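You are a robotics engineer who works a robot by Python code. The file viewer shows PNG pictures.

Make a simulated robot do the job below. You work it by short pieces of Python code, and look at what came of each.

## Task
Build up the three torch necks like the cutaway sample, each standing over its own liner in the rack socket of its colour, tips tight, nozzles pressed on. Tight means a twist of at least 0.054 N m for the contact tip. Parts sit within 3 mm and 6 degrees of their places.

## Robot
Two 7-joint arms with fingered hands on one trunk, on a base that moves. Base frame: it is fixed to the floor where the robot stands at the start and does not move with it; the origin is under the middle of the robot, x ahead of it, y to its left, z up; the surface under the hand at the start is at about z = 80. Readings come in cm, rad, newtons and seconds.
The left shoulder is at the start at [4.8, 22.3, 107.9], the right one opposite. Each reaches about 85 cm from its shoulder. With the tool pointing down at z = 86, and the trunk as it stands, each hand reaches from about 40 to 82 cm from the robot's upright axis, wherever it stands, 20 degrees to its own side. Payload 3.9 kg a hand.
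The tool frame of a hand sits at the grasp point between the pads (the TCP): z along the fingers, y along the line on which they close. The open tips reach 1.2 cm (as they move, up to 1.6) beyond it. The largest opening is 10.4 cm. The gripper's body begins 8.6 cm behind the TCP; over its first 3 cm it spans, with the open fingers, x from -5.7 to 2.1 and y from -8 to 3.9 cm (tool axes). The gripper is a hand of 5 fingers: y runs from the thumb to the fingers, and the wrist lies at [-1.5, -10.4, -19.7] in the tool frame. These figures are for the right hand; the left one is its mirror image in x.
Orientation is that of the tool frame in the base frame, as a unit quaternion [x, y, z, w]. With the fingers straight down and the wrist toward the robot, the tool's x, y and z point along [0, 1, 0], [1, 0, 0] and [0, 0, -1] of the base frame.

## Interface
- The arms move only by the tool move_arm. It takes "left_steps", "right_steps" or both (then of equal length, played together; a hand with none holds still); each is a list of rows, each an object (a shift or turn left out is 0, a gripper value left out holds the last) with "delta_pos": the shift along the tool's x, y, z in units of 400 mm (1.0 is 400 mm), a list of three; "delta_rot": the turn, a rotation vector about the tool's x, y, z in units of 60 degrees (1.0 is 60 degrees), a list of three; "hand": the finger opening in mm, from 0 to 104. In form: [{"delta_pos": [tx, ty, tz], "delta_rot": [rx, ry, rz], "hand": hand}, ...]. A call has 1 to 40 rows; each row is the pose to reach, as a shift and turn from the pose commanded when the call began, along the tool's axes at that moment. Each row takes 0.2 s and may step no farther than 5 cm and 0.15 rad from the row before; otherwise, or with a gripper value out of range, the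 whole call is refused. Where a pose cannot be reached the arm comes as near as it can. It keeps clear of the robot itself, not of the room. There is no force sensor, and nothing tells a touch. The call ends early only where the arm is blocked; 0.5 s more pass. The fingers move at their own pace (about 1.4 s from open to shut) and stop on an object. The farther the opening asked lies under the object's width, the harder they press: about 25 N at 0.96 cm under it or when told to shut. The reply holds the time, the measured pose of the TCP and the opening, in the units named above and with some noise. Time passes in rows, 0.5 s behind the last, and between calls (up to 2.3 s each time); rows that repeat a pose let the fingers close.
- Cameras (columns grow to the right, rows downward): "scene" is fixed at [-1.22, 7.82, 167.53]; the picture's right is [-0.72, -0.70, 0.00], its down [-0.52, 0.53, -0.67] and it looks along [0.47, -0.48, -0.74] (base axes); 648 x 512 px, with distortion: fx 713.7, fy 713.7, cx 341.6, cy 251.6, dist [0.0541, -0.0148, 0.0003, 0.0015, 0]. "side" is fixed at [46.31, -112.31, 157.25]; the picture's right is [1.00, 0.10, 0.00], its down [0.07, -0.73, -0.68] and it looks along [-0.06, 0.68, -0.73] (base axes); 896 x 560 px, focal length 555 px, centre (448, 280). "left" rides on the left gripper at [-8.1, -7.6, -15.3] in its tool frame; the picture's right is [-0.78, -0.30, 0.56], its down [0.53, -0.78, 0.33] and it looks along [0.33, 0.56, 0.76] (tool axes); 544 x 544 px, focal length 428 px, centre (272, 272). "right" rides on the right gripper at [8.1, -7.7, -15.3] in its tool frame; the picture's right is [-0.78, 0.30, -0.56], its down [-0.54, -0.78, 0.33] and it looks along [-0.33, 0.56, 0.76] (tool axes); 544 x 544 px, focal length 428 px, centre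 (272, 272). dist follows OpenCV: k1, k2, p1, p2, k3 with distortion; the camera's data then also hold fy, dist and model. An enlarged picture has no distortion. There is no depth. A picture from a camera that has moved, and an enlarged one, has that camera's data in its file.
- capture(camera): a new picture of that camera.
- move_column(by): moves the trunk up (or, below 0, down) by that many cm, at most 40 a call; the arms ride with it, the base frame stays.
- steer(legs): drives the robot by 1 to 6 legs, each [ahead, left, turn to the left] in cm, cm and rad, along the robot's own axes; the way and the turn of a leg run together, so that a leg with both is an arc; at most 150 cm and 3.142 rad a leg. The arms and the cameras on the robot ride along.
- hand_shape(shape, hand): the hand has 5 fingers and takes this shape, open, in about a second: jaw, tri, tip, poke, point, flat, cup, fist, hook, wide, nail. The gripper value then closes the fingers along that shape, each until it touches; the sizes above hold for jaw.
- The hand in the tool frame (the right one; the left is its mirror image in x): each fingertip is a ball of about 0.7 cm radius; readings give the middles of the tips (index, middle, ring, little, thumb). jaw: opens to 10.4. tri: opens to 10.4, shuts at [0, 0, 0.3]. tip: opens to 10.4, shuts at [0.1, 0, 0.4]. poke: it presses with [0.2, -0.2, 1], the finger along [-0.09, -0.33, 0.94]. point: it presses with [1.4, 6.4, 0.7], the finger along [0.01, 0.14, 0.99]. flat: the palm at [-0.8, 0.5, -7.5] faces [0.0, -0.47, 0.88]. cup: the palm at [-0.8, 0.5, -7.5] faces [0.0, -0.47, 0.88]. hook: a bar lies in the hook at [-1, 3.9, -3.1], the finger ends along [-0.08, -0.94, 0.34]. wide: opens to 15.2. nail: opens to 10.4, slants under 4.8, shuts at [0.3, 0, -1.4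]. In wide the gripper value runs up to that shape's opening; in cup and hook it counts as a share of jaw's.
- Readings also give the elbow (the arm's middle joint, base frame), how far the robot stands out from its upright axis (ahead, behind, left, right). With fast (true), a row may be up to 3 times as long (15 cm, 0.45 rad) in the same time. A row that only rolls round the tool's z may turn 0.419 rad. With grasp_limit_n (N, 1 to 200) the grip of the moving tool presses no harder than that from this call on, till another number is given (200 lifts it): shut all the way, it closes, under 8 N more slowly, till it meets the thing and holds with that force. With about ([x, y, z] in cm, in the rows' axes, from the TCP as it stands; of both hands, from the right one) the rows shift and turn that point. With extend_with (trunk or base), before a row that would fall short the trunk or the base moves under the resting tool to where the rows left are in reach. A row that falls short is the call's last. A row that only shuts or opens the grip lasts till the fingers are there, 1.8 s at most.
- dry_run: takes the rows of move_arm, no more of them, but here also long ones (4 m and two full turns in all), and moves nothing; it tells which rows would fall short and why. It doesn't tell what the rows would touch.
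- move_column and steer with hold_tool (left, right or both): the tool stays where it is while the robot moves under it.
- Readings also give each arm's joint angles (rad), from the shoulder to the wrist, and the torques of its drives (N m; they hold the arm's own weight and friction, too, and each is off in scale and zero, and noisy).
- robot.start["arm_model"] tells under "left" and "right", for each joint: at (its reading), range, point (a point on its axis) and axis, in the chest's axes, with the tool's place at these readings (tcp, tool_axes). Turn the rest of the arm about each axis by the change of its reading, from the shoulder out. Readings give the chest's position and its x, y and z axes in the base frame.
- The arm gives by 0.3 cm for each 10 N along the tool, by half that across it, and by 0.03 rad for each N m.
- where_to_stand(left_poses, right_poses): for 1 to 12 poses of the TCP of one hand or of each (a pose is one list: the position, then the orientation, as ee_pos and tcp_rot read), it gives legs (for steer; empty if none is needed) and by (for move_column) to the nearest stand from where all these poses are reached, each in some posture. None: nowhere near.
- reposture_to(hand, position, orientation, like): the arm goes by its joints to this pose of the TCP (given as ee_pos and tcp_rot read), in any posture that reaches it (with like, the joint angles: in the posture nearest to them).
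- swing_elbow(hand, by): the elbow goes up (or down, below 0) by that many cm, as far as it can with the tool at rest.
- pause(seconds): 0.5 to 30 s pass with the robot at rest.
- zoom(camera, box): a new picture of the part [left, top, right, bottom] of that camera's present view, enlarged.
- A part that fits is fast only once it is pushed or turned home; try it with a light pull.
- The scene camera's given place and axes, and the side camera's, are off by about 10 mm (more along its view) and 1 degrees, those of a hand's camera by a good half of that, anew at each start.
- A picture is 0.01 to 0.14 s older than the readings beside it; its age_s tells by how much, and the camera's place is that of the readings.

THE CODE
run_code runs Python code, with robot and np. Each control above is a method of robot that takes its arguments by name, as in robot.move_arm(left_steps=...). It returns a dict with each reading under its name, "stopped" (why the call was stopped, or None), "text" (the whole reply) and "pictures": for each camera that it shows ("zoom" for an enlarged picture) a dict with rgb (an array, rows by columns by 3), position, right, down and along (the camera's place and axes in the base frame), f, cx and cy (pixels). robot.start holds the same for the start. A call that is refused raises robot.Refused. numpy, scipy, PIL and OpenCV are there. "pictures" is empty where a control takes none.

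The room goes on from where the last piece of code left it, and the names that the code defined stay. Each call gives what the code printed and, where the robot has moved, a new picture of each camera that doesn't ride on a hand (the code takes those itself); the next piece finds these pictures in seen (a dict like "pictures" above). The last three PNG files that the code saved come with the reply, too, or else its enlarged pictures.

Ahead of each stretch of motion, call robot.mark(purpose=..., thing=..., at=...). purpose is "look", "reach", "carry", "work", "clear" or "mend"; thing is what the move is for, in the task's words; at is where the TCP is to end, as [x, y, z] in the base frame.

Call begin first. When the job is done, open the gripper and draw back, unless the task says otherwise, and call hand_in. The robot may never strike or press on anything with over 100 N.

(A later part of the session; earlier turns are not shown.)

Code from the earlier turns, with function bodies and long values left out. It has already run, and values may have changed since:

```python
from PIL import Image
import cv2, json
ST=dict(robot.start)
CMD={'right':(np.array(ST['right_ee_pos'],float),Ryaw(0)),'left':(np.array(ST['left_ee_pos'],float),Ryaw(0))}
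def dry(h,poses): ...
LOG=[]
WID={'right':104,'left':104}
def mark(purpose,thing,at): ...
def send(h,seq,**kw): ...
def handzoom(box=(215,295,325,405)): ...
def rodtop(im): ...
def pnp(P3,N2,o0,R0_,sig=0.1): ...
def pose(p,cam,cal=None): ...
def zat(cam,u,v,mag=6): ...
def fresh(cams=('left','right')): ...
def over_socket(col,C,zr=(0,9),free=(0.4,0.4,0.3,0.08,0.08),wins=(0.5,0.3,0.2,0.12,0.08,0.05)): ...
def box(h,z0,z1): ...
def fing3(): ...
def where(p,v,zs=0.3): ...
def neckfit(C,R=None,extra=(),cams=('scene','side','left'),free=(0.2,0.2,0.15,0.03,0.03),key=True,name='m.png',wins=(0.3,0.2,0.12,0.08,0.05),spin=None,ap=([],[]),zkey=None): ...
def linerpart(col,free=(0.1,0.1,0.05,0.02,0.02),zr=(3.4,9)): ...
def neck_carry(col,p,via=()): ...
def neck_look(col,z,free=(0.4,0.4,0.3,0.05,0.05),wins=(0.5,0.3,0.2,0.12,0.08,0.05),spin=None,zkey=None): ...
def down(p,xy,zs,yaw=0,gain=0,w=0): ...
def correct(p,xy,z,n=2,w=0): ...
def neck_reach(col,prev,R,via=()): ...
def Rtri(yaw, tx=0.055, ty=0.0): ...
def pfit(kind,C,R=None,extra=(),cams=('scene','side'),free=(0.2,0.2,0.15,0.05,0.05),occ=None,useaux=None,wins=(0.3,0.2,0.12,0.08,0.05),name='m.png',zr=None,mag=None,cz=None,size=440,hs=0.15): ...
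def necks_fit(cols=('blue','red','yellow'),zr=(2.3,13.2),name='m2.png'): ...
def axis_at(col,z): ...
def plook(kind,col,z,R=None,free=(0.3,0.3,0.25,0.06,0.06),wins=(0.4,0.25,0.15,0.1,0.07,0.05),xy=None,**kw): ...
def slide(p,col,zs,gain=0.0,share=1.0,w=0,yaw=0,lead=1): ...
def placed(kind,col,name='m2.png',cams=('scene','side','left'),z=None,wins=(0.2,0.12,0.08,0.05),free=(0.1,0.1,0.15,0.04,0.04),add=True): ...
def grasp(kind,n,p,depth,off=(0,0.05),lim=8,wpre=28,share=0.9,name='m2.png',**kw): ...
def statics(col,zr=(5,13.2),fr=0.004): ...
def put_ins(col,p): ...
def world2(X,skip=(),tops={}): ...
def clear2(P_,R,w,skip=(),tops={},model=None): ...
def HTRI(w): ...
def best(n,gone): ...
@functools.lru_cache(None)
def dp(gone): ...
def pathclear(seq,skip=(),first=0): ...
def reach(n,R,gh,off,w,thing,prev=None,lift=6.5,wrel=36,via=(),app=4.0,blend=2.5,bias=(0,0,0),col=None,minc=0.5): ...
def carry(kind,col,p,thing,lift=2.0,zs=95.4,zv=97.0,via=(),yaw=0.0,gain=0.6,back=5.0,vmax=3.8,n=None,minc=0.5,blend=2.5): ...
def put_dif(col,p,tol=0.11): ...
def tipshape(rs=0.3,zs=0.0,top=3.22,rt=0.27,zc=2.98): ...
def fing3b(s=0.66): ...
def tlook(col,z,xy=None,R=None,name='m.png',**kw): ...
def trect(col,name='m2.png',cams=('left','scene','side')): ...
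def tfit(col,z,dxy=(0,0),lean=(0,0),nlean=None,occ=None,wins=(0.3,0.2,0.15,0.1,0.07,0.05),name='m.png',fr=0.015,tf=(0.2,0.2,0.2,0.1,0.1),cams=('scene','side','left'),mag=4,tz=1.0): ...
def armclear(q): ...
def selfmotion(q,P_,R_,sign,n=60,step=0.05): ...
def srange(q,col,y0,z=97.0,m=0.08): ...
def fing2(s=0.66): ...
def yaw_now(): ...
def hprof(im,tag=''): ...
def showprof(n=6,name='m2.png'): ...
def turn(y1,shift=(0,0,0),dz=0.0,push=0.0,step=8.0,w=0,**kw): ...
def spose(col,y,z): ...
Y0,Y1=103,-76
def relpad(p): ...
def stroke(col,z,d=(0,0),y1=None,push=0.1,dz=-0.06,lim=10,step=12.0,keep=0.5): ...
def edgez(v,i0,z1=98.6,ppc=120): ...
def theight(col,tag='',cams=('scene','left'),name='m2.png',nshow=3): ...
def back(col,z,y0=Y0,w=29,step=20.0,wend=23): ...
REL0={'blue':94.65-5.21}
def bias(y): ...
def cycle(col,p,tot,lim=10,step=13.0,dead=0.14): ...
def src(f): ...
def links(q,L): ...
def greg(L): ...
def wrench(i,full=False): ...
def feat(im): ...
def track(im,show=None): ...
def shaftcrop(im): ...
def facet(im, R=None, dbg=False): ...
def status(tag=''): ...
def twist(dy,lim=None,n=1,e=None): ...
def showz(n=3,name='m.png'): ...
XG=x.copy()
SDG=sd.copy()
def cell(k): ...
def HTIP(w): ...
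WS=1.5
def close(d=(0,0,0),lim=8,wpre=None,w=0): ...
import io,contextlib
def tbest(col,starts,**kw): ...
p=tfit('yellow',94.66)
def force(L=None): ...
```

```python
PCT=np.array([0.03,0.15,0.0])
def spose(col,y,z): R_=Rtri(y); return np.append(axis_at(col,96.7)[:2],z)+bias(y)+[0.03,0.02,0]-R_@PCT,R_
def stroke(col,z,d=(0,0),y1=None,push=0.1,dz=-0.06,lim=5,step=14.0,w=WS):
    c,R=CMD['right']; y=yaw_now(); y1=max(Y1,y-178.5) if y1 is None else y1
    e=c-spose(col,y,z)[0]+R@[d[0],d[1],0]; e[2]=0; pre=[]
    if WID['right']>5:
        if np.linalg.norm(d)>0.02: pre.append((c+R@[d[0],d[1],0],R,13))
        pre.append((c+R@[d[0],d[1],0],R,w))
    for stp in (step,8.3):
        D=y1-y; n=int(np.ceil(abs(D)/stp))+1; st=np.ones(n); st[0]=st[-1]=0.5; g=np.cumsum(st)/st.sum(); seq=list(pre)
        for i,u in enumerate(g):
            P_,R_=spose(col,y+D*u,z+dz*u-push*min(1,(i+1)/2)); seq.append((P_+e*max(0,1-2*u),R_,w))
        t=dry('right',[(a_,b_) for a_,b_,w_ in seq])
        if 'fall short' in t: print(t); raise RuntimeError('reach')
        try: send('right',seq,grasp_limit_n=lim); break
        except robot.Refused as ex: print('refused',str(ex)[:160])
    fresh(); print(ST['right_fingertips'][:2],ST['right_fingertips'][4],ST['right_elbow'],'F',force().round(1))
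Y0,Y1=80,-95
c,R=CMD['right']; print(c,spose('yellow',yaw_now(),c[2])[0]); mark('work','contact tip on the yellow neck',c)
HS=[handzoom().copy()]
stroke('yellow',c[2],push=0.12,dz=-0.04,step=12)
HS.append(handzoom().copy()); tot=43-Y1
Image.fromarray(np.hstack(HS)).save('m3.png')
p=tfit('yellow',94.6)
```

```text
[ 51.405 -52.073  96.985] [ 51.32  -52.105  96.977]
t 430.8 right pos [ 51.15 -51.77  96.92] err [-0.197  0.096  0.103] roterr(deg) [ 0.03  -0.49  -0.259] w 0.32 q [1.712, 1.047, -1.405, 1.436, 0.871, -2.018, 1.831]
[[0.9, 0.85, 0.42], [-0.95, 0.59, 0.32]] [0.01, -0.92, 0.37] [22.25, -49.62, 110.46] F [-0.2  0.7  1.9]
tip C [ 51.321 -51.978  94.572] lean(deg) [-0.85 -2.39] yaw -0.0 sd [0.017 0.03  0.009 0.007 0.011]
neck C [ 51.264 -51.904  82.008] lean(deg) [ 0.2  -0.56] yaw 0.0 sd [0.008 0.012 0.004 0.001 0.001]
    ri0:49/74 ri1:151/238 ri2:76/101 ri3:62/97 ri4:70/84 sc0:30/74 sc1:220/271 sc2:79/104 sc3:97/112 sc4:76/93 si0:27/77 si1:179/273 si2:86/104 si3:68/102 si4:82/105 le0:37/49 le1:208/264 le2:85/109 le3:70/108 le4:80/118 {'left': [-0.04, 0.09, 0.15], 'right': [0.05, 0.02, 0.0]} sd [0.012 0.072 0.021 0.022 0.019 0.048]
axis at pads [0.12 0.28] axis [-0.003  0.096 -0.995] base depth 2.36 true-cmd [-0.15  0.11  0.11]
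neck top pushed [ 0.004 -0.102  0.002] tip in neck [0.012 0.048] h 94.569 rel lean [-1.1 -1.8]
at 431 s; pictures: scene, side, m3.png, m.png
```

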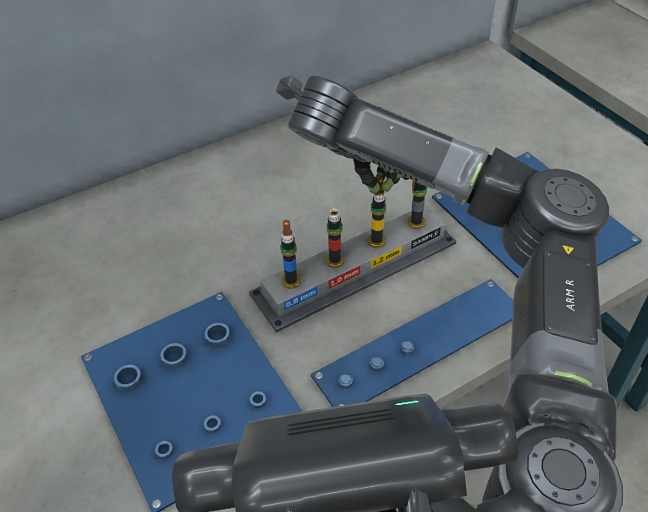

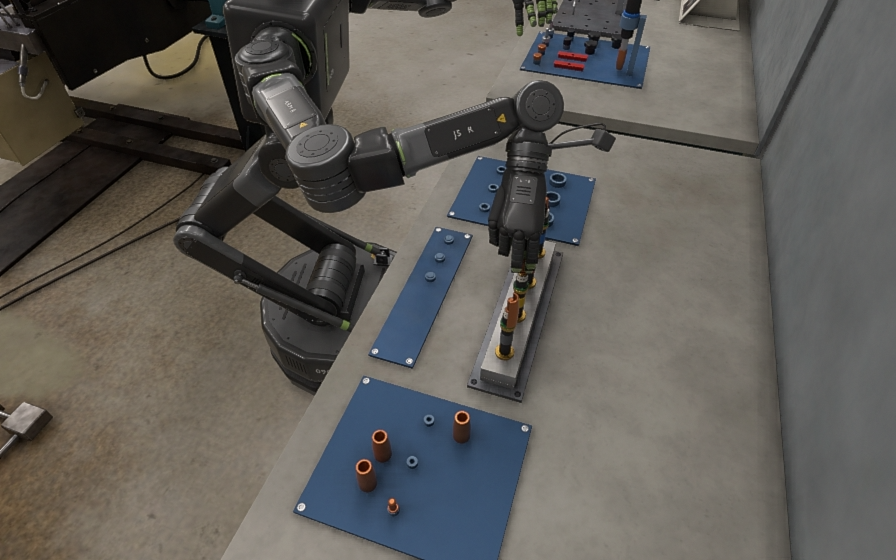

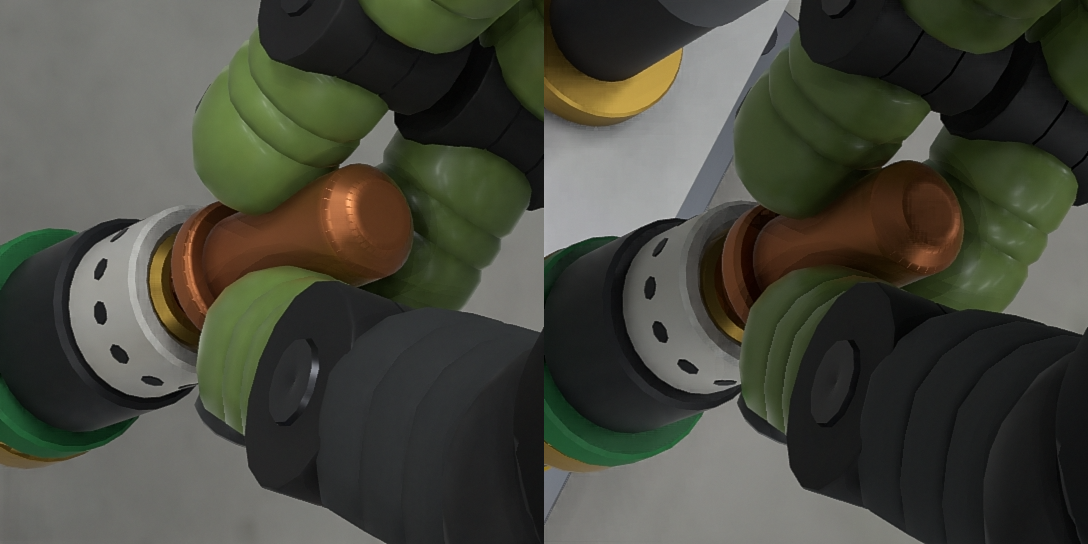

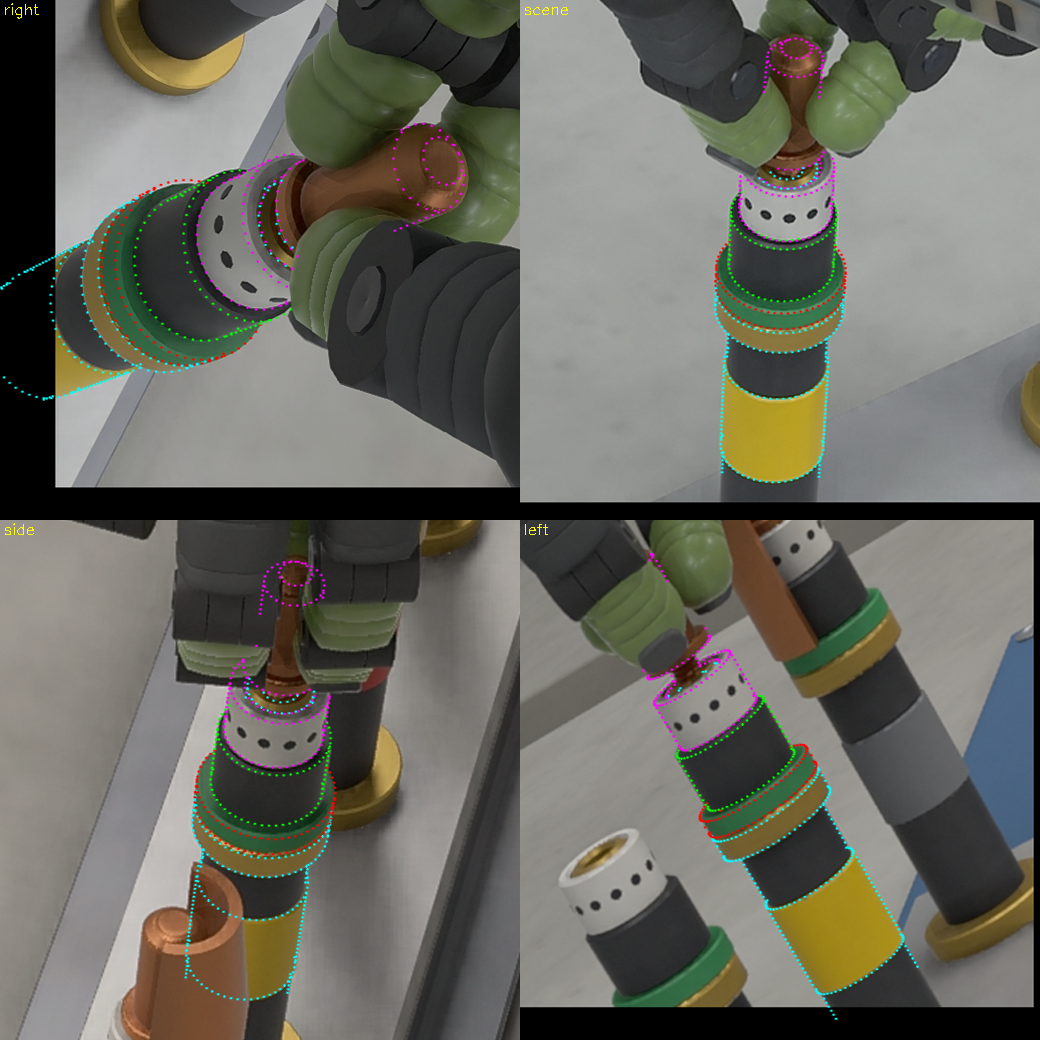

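```python
Y0,Y1=80,-91
back('yellow',96.92,y0=Y0,w=27,wend=20)
rel=theight('yellow','%d'%tot)
p=tfit('yellow',94.58,occ=fing3b(),fr=0.003,wins=(0.3,0.2,0.15,0.1,0.07,0.05),tf=(0.03,0.03,0.05,0.01,0.01)); print(rel,p['h']-rel,ST['right_joint angles'])
```

```text
t 434.6 right pos [ 51.22 -52.27  96.9 ] err [-0.176 -0.087 -0.012] roterr(deg) [ 0.036 -0.418  0.005] w 2.05 q [1.726, 0.904, -1.25, 0.387, 1.95, -1.922, -1.751]
[25.6, -46.51, 112.06]
top 98.115 diffuser edge 93.093 rel 5.021
tip C [ 51.29  -51.944  94.587] lean(deg) [ 0.08 -0.22] yaw 0.0 sd [0.012 0.015 0.011 0.006 0.006]
neck C [ 51.279 -51.872  82.007] lean(deg) [ 0.1  -0.36] yaw 0.0 sd [0. 0.]
    ri0:82/104 ri1:156/248 ri2:81/101 ri3:90/96 ri4:80/84 sc0:50/87 sc1:207/267 sc2:65/104 sc3:89/112 sc4:76/95 si0:24/82 si1:154/239 si2:90/103 si3:74/101 si4:54/60 le0:39/49 le1:196/263 le2:81/109 le3:75/107 le4:81/118 {'left': [-0.08, 0.1, 0.12], 'right': [-0.08, 0.06, -0.18]} sd [0.012 0.074 0.021 0.023 0.018 0.046]
axis at pads [-0.1   0.26] axis [-0.009  0.053 -0.999] base depth 2.15 true-cmd [-0.25 -0.03 -0.19]
neck top pushed [-0.005 -0.026  0.002] tip in neck [-0.011  0.008] h 94.585 rel lean [-0.   0.1]
5.021407270460642 89.56400725828401 [1.726, 0.904, -1.25, 0.387, 1.95, -1.922, -1.751]
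at 435 s; pictures: scene, side, m2.png, m.png
```

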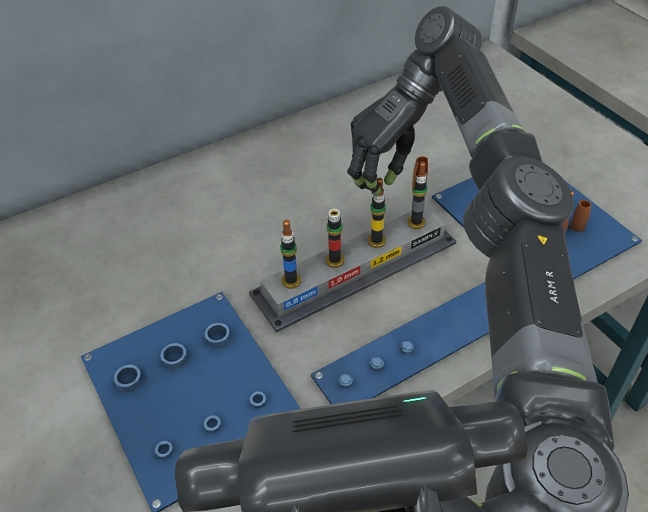

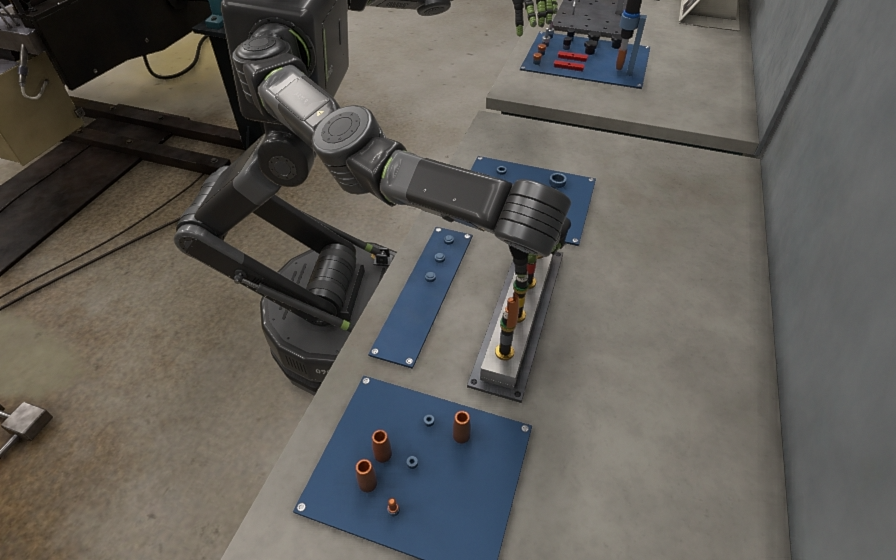

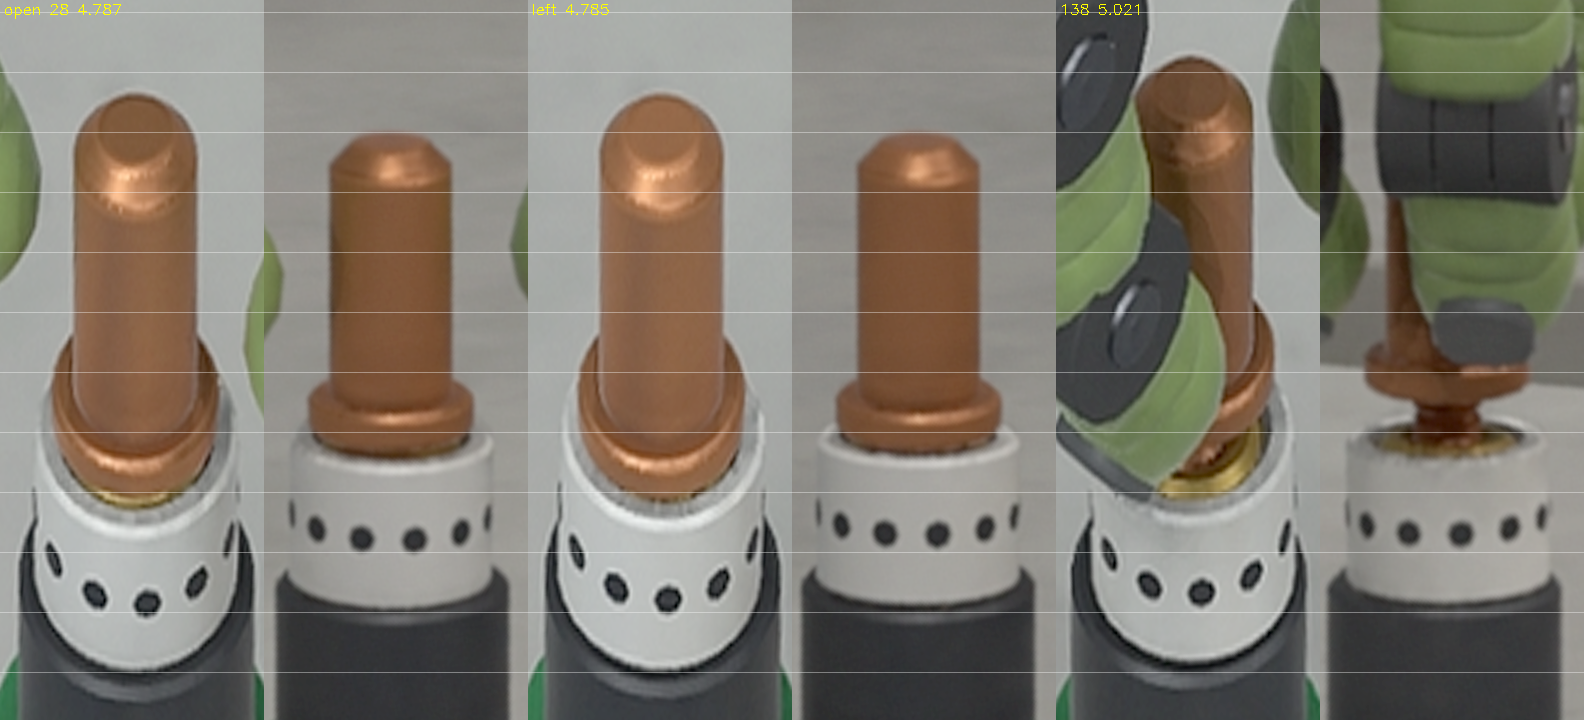

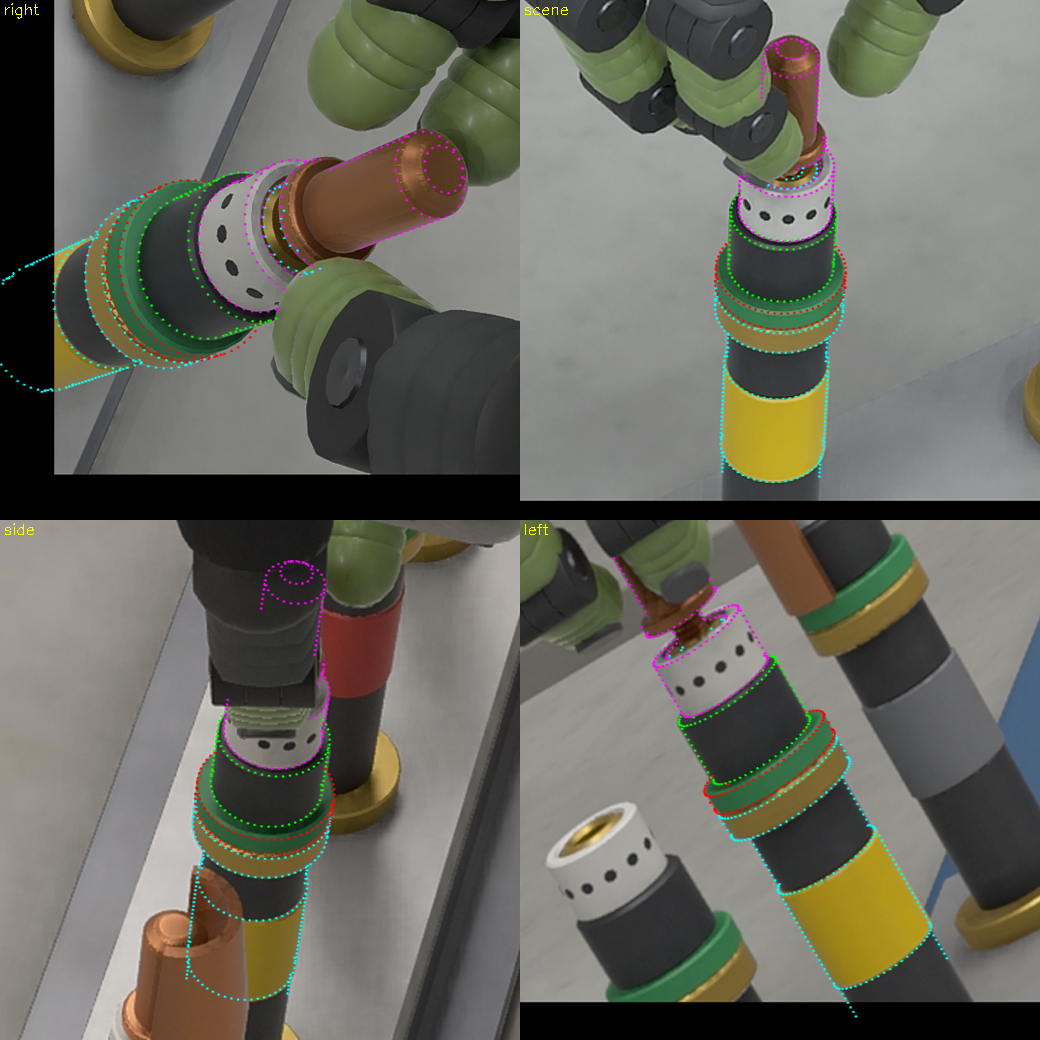

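```python
REL0['yellow']=89.56
def cycle(col,p,tot,step=14.0,last=False):
    z=p['h']+2.42; d=np.array(p['pad'][:2])-[0.1,0.22]; y=yaw_now()
    stroke(col,z,d=d*0.7 if np.linalg.norm(d)>0.18 else (0,0),step=step); tot+=y-yaw_now()
    HS.append(handzoom().copy())
    if last: return p,tot
    back(col,z-0.05,y0=Y0,w=27,wend=19); rel=theight(col,'%d'%tot); h=rel+REL0[col]
    with contextlib.redirect_stdout(io.StringIO()):
        p=tfit(col,h,occ=fing3b(),fr=0.003,wins=(0.3,0.2,0.15,0.1,0.07,0.05),tf=(0.03,0.03,0.02,0.01,0.01))
    print('==> h',round(h,3),'fit',round(p['h'],3),'tot',round(tot),'pad',p['pad'].round(2)); p['h']=h
    return p,tot
for i in range(2): p,tot=cycle('yellow',p,tot)
Image.fromarray(np.hstack(HS[-2:])).save('m.png')
```

```text
t 439.1 right pos [ 51.21 -51.98  96.88] err [-0.126 -0.113  0.043] roterr(deg) [-0.062 -0.26  -0.139] w 0.04 q [1.728, 1.075, -1.429, 1.477, 0.878, -1.976, 1.785]
[[0.94, 0.65, 0.45], [-0.85, 0.78, 0.44]] [-0.14, -0.92, 0.37] [21.34, -50.04, 110.9] F [0.3 0.8 0. ]
t 442.9 right pos [ 51.34 -52.19  96.99] err [-0.056 -0.007  0.043] roterr(deg) [ 0.512 -0.236  0.24 ] w 2.04 q [1.742, 0.892, -1.264, 0.363, 1.957, -1.936, -1.759]
[25.92, -46.81, 111.85]
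top 98.070 diffuser edge 93.088 rel 4.982
==> h 94.542 fit 94.54 tot 309 pad [0.16 0.29 0.3 ]
t 447.1 right pos [ 51.16 -51.86  96.92] err [-0.176  0.007  0.126] roterr(deg) [-0.177 -0.377 -0.25 ] w 0.06 q [1.716, 1.07, -1.421, 1.475, 0.871, -1.977, 1.787]
[[0.93, 0.67, 0.44], [-0.76, 0.43, 0.45]] [0.11, -0.89, 0.31] [21.71, -49.98, 110.56] F [-0.5  1.4  2.5]
t 450.9 right pos [ 51.34 -52.2   96.87] err [-0.056 -0.017 -0.034] roterr(deg) [ 0.482 -0.572  0.003] w 2.29 q [1.735, 0.906, -1.295, 0.387, 1.99, -1.916, -1.751]
[25.47, -46.89, 112.01]
top 98.030 diffuser edge 93.093 rel 4.936
==> h 94.496 fit 94.497 tot 480 pad [0.15 0.16 0.3 ]
at 451 s; pictures: scene, side, m2.png, m.png
```

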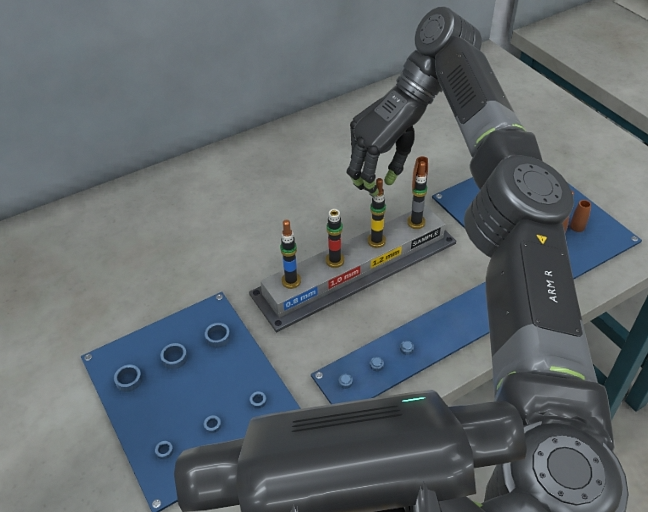

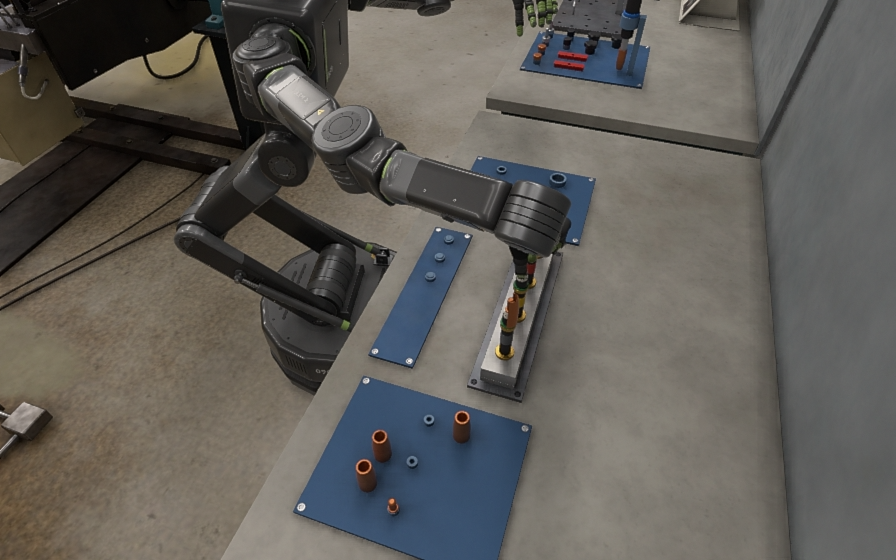

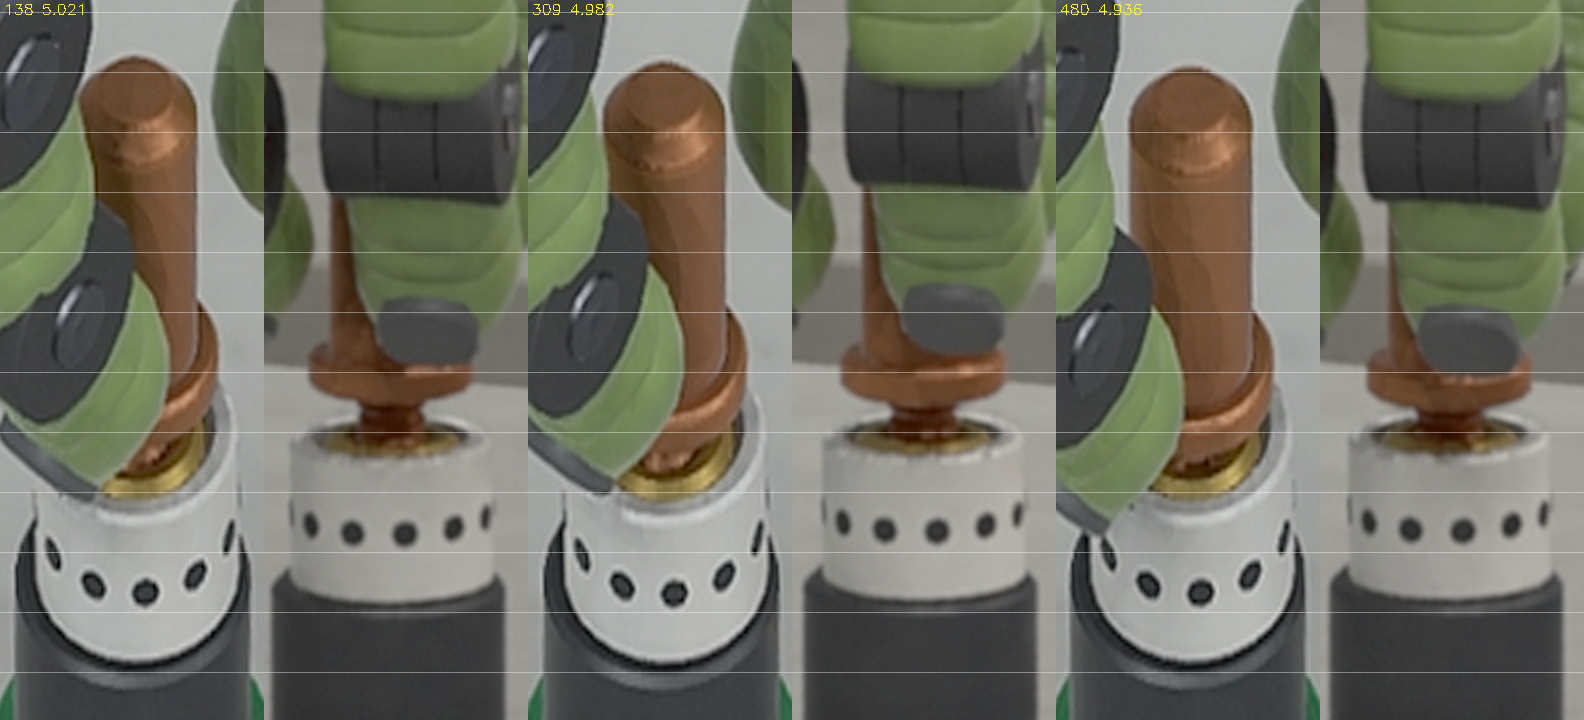

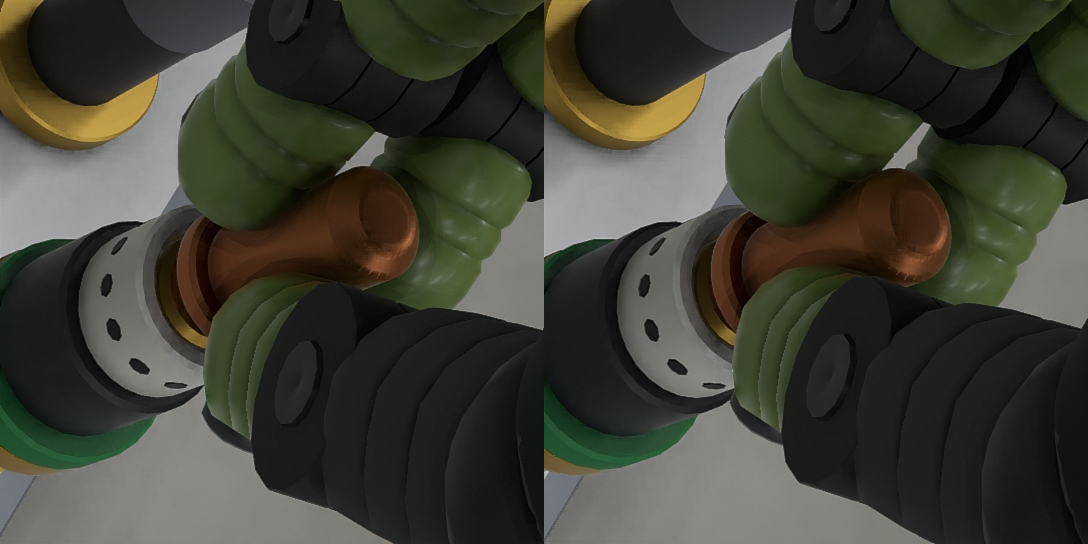

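```python
for i in range(5):
    h0=p['h']; p,tot=cycle('yellow',p,tot)
    if h0-p['h']<0.028 or p['h']<94.29: break
Image.fromarray(np.hstack([cv2.resize(h_,(400,400)) for h_ in HS[-4:]])).save('m.png')
```

```text
t 455.1 right pos [ 51.28 -51.84  96.75] err [-0.056  0.027  0.002] roterr(deg) [ 0.165 -0.491 -0.132] w 0.1 q [1.684, 1.068, -1.405, 1.466, 0.864, -1.967, 1.789]
[[0.9, 0.8, 0.42], [-0.92, 0.57, 0.43]] [0.04, -0.83, 0.27] [21.59, -50.31, 110.73] F [0.6 0.9 1.5]
t 459.1 right pos [ 51.38 -52.27  96.78] err [-0.016 -0.087 -0.078] roterr(deg) [ 0.17  -0.197 -0.103] w 2.18 q [1.714, 0.878, -1.258, 0.337, 1.946, -1.922, -1.777]
[26.27, -46.7, 112.35]
top 97.985 diffuser edge 93.090 rel 4.895
==> h 94.455 fit 94.459 tot 651 pad [0.2  0.28 0.3 ]
t 464.0 right pos [ 51.3  -51.85  96.79] err [-0.036  0.017  0.083] roterr(deg) [ 0.052 -0.366  0.208] w 0.17 q [1.599, 1.059, -1.3, 1.466, 0.808, -1.984, 1.763]
[[0.83, 0.84, 0.36], [-0.93, 0.48, 0.42]] [-0.02, -0.85, 0.29] [21.71, -50.04, 110.09] F [-0.2  0.8  2.1]
t 468.6 right pos [ 51.24 -52.09  96.85] err [-0.156  0.093  0.033] roterr(deg) [ 0.284 -0.207 -0.103] w 1.73 q [1.693, 0.883, -1.197, 0.353, 1.904, -1.927, -1.77]
[26.09, -46.38, 112.2]
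top 97.950 diffuser edge 93.102 rel 4.848
==> h 94.408 fit 94.412 tot 822 pad [0.08 0.05 0.3 ]
t 472.6 right pos [ 51.28 -51.84  96.66] err [-0.056  0.027  0.   ] roterr(deg) [-0.176 -0.265 -0.368] w 0.0 q [1.592, 1.054, -1.307, 1.461, 0.808, -1.983, 1.773]
[[0.87, 0.59, 0.33], [-0.75, 0.69, 0.48]] [0.14, -0.95, 0.4] [21.77, -49.76, 110.41] F [0.5 0.2 2.4]
t 476.4 right pos [ 51.33 -52.17  96.75] err [-0.066  0.013 -0.02 ] roterr(deg) [ 0.15  -0.428  0.005] w 2.28 q [1.688, 0.88, -1.185, 0.351, 1.892, -1.923, -1.773]
[25.85, -46.51, 112.2]
top 97.894 diffuser edge 93.087 rel 4.807
==> h 94.367 fit 94.37 tot 993 pad [0.16 0.2  0.3 ]
t 481.1 right pos [ 51.26 -51.9   96.69] err [-0.076 -0.033  0.072] roterr(deg) [-0.175 -0.138  0.087] w 0.0 q [1.588, 1.056, -1.309, 1.463, 0.808, -1.979, 1.766]
[[0.92, 0.77, 0.48], [-0.9, 0.27, 0.46]] [-0.07, -0.96, 0.31] [21.46, -49.98, 110.38] F [-0.3  1.   0.3]
t 485.0 right pos [ 51.29 -52.28  96.67] err [-0.106 -0.097 -0.058] roterr(deg) [ 0.522 -0.116  0.015] w 2.23 q [1.684, 0.873, -1.182, 0.333, 1.89, -1.929, -1.784]
[26.04, -46.25, 112.44]
top 97.859 diffuser edge 93.099 rel 4.761
==> h 94.321 fit 94.33 tot 1164 pad [0.1  0.43 0.3 ]
t 489.7 right pos [ 51.26 -51.96  96.64] err [-0.076 -0.093  0.068] roterr(deg) [ 0.166 -0.373 -0.021] w 0.1 q [1.607, 1.061, -1.33, 1.463, 0.824, -1.969, 1.777]
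[[0.92, 0.73, 0.39], [-0.87, 0.33, 0.33]] [0.02, -1.06, 0.29] [21.34, -50.05, 110.45] F [-0.2  0.3 -0. ]
t 493.8 right pos [ 51.26 -52.36  96.66] err [-0.136 -0.177 -0.022] roterr(deg) [ 0.274 -0.324  0.008] w 1.95 q [1.682, 0.867, -1.178, 0.323, 1.881, -1.925, -1.791]
[26.21, -46.2, 112.36]
top 97.817 diffuser edge 93.102 rel 4.715
==> h 94.275 fit 94.283 tot 1335 pad [0.03 0.47 0.3 ]
at 494 s; pictures: scene, side, m2.png, m.png
```

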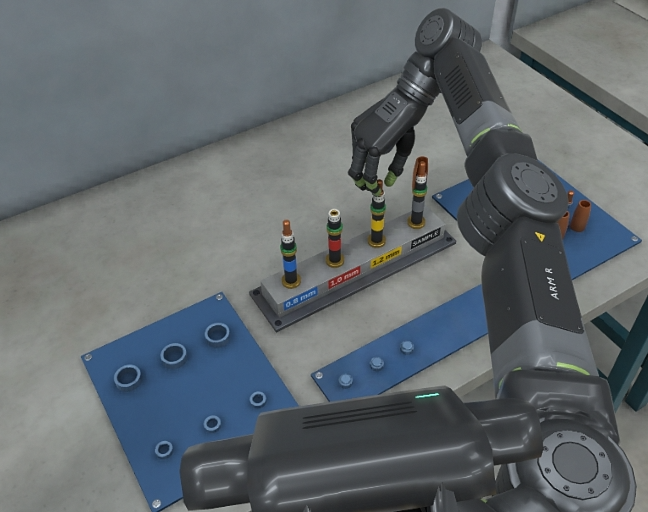

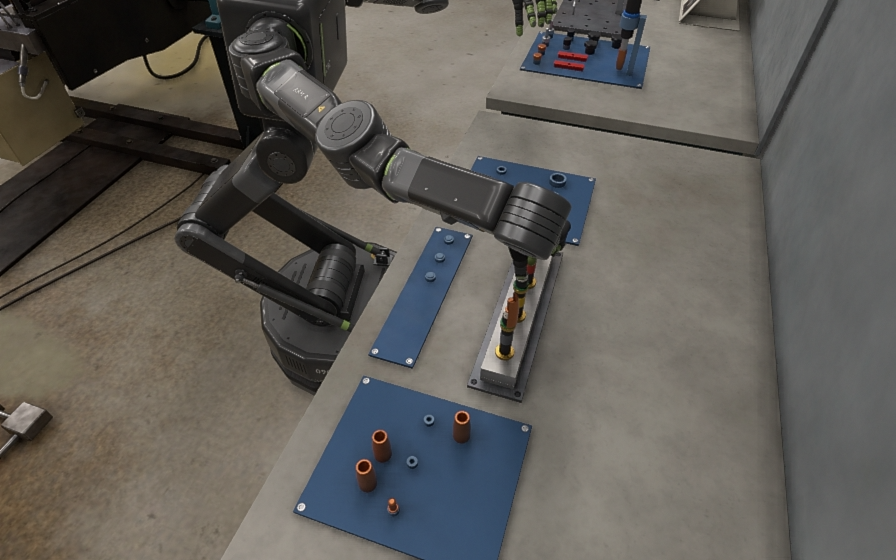

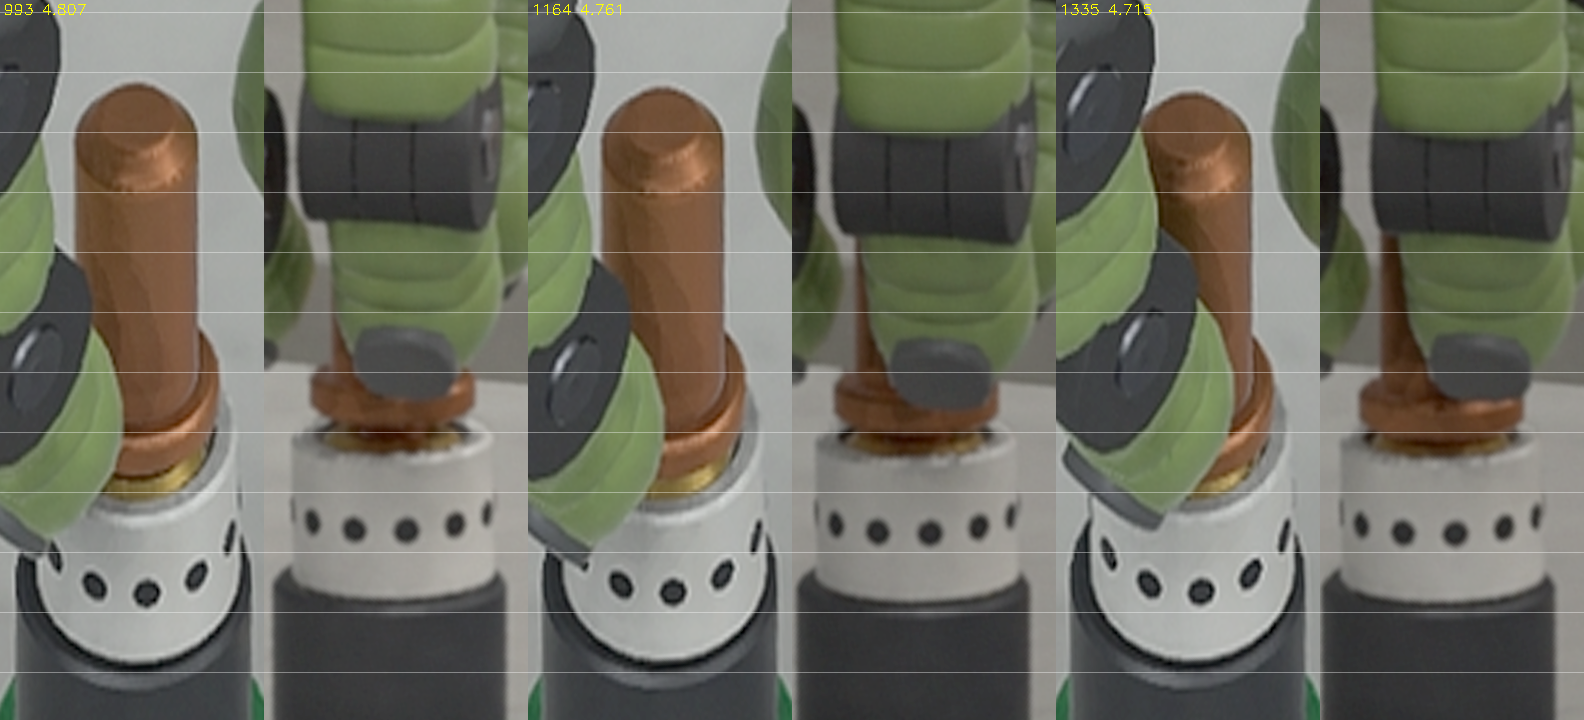

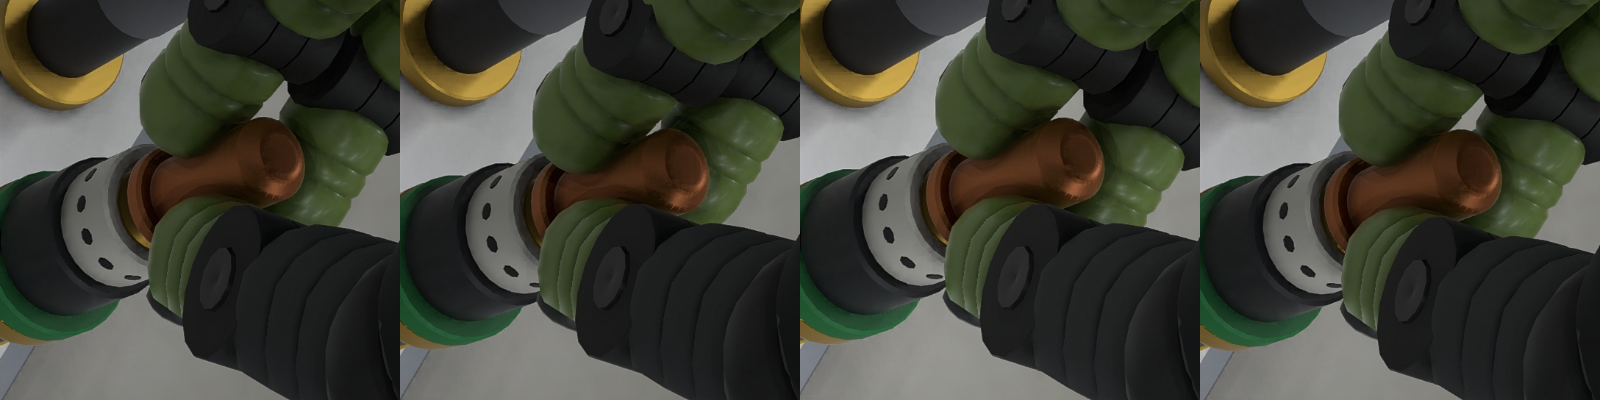

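```python
p,tot=cycle('yellow',p,tot)
Image.fromarray(np.hstack(HS[-2:])).save('m.png')
```

```text
t 497.9 right pos [ 51.3  -52.01  96.59] err [-0.036 -0.143  0.063] roterr(deg) [ 0.167 -0.259 -0.024] w 0.18 q [1.508, 1.042, -1.204, 1.452, 0.756, -1.991, 1.742]
[[0.81, 0.86, 0.38], [-0.9, 0.52, 0.33]] [-0.07, -0.88, 0.36] [21.5, -49.54, 109.41] F [ 0.   0.3 -0.1]
t 501.9 right pos [ 51.49 -52.34  96.61] err [ 0.094 -0.157 -0.027] roterr(deg) [ 0.159 -0.32   0.236] w 2.01 q [1.669, 0.852, -1.107, 0.298, 1.812, -1.934, -1.806]
[26.45, -45.87, 112.73]
top 97.770 diffuser edge 93.100 rel 4.670
==> h 94.23 fit 94.239 tot 1506 pad [0.25 0.34 0.3 ]
at 502 s; pictures: scene, side, m2.png, m.png
```

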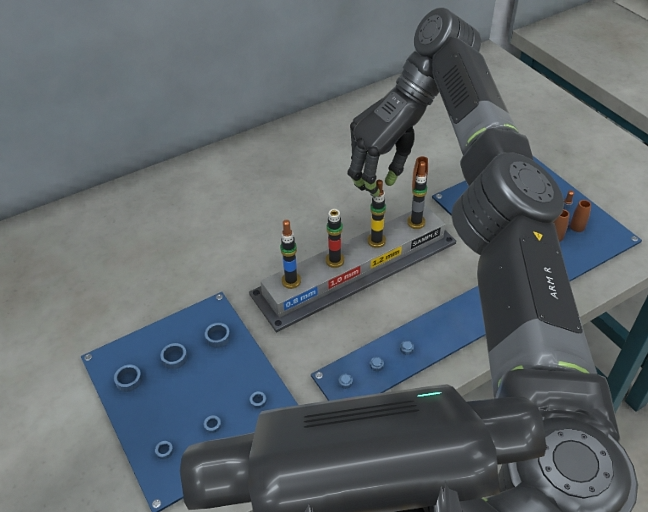

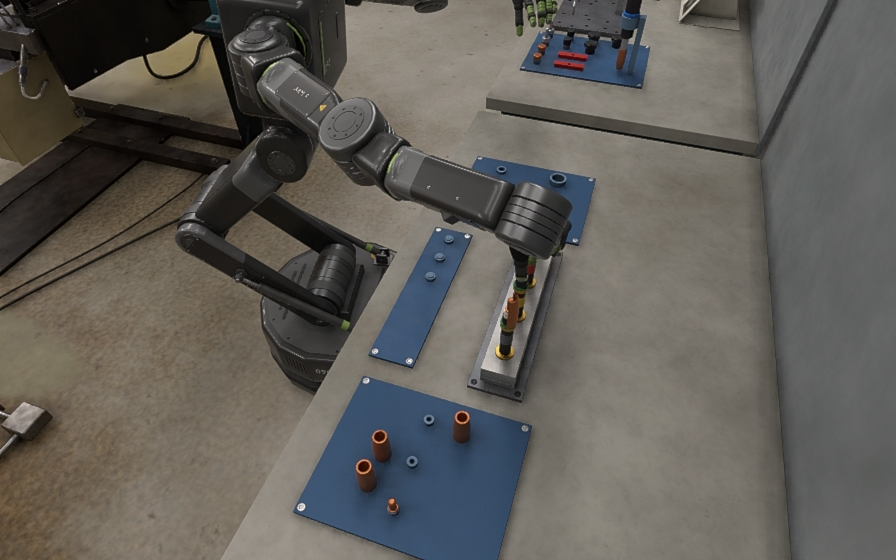

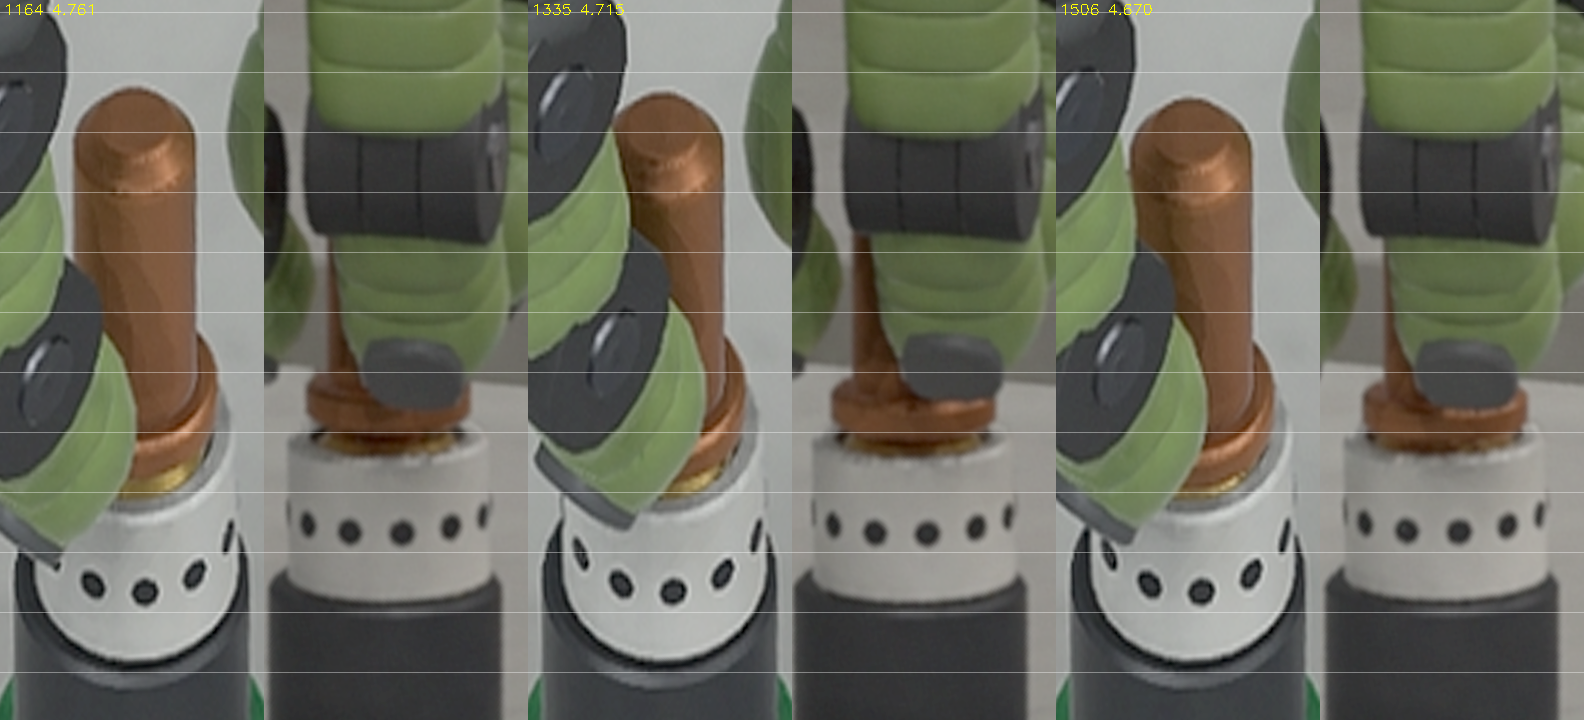

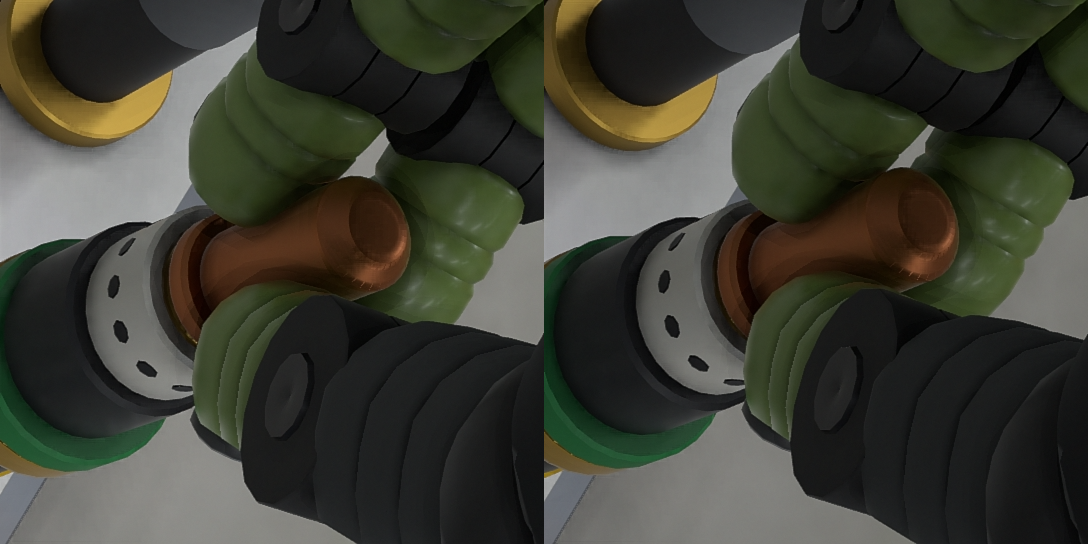

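```python
Y1=-89
p,tot=cycle('yellow',p,tot,last=True)
print(ST['right_joint torques'])
Image.fromarray(np.hstack(HS[-2:])).save('m.png')
rel=theight('yellow','%d held'%tot)
```

```text
t 506.3 right pos [ 51.36 -51.86  96.55] err [0.029 0.008 0.069] roterr(deg) [ 0.058 -0.315  0.04 ] w 0.0 q [1.531, 1.063, -1.23, 1.48, 0.773, -1.972, 1.728]
[[0.78, 0.2, 0.31], [-0.87, 1.07, 0.51]] [0.0, -0.88, 0.33] [21.11, -50.06, 109.43] F [-0.   1.8  0.2]
[12.64, 1.91, 5.36, 0.49, -1.34, -0.13, -0.12]
top 94.834 diffuser edge 93.026 rel 1.807
at 506 s; pictures: scene, side, m.png, m2.png
```

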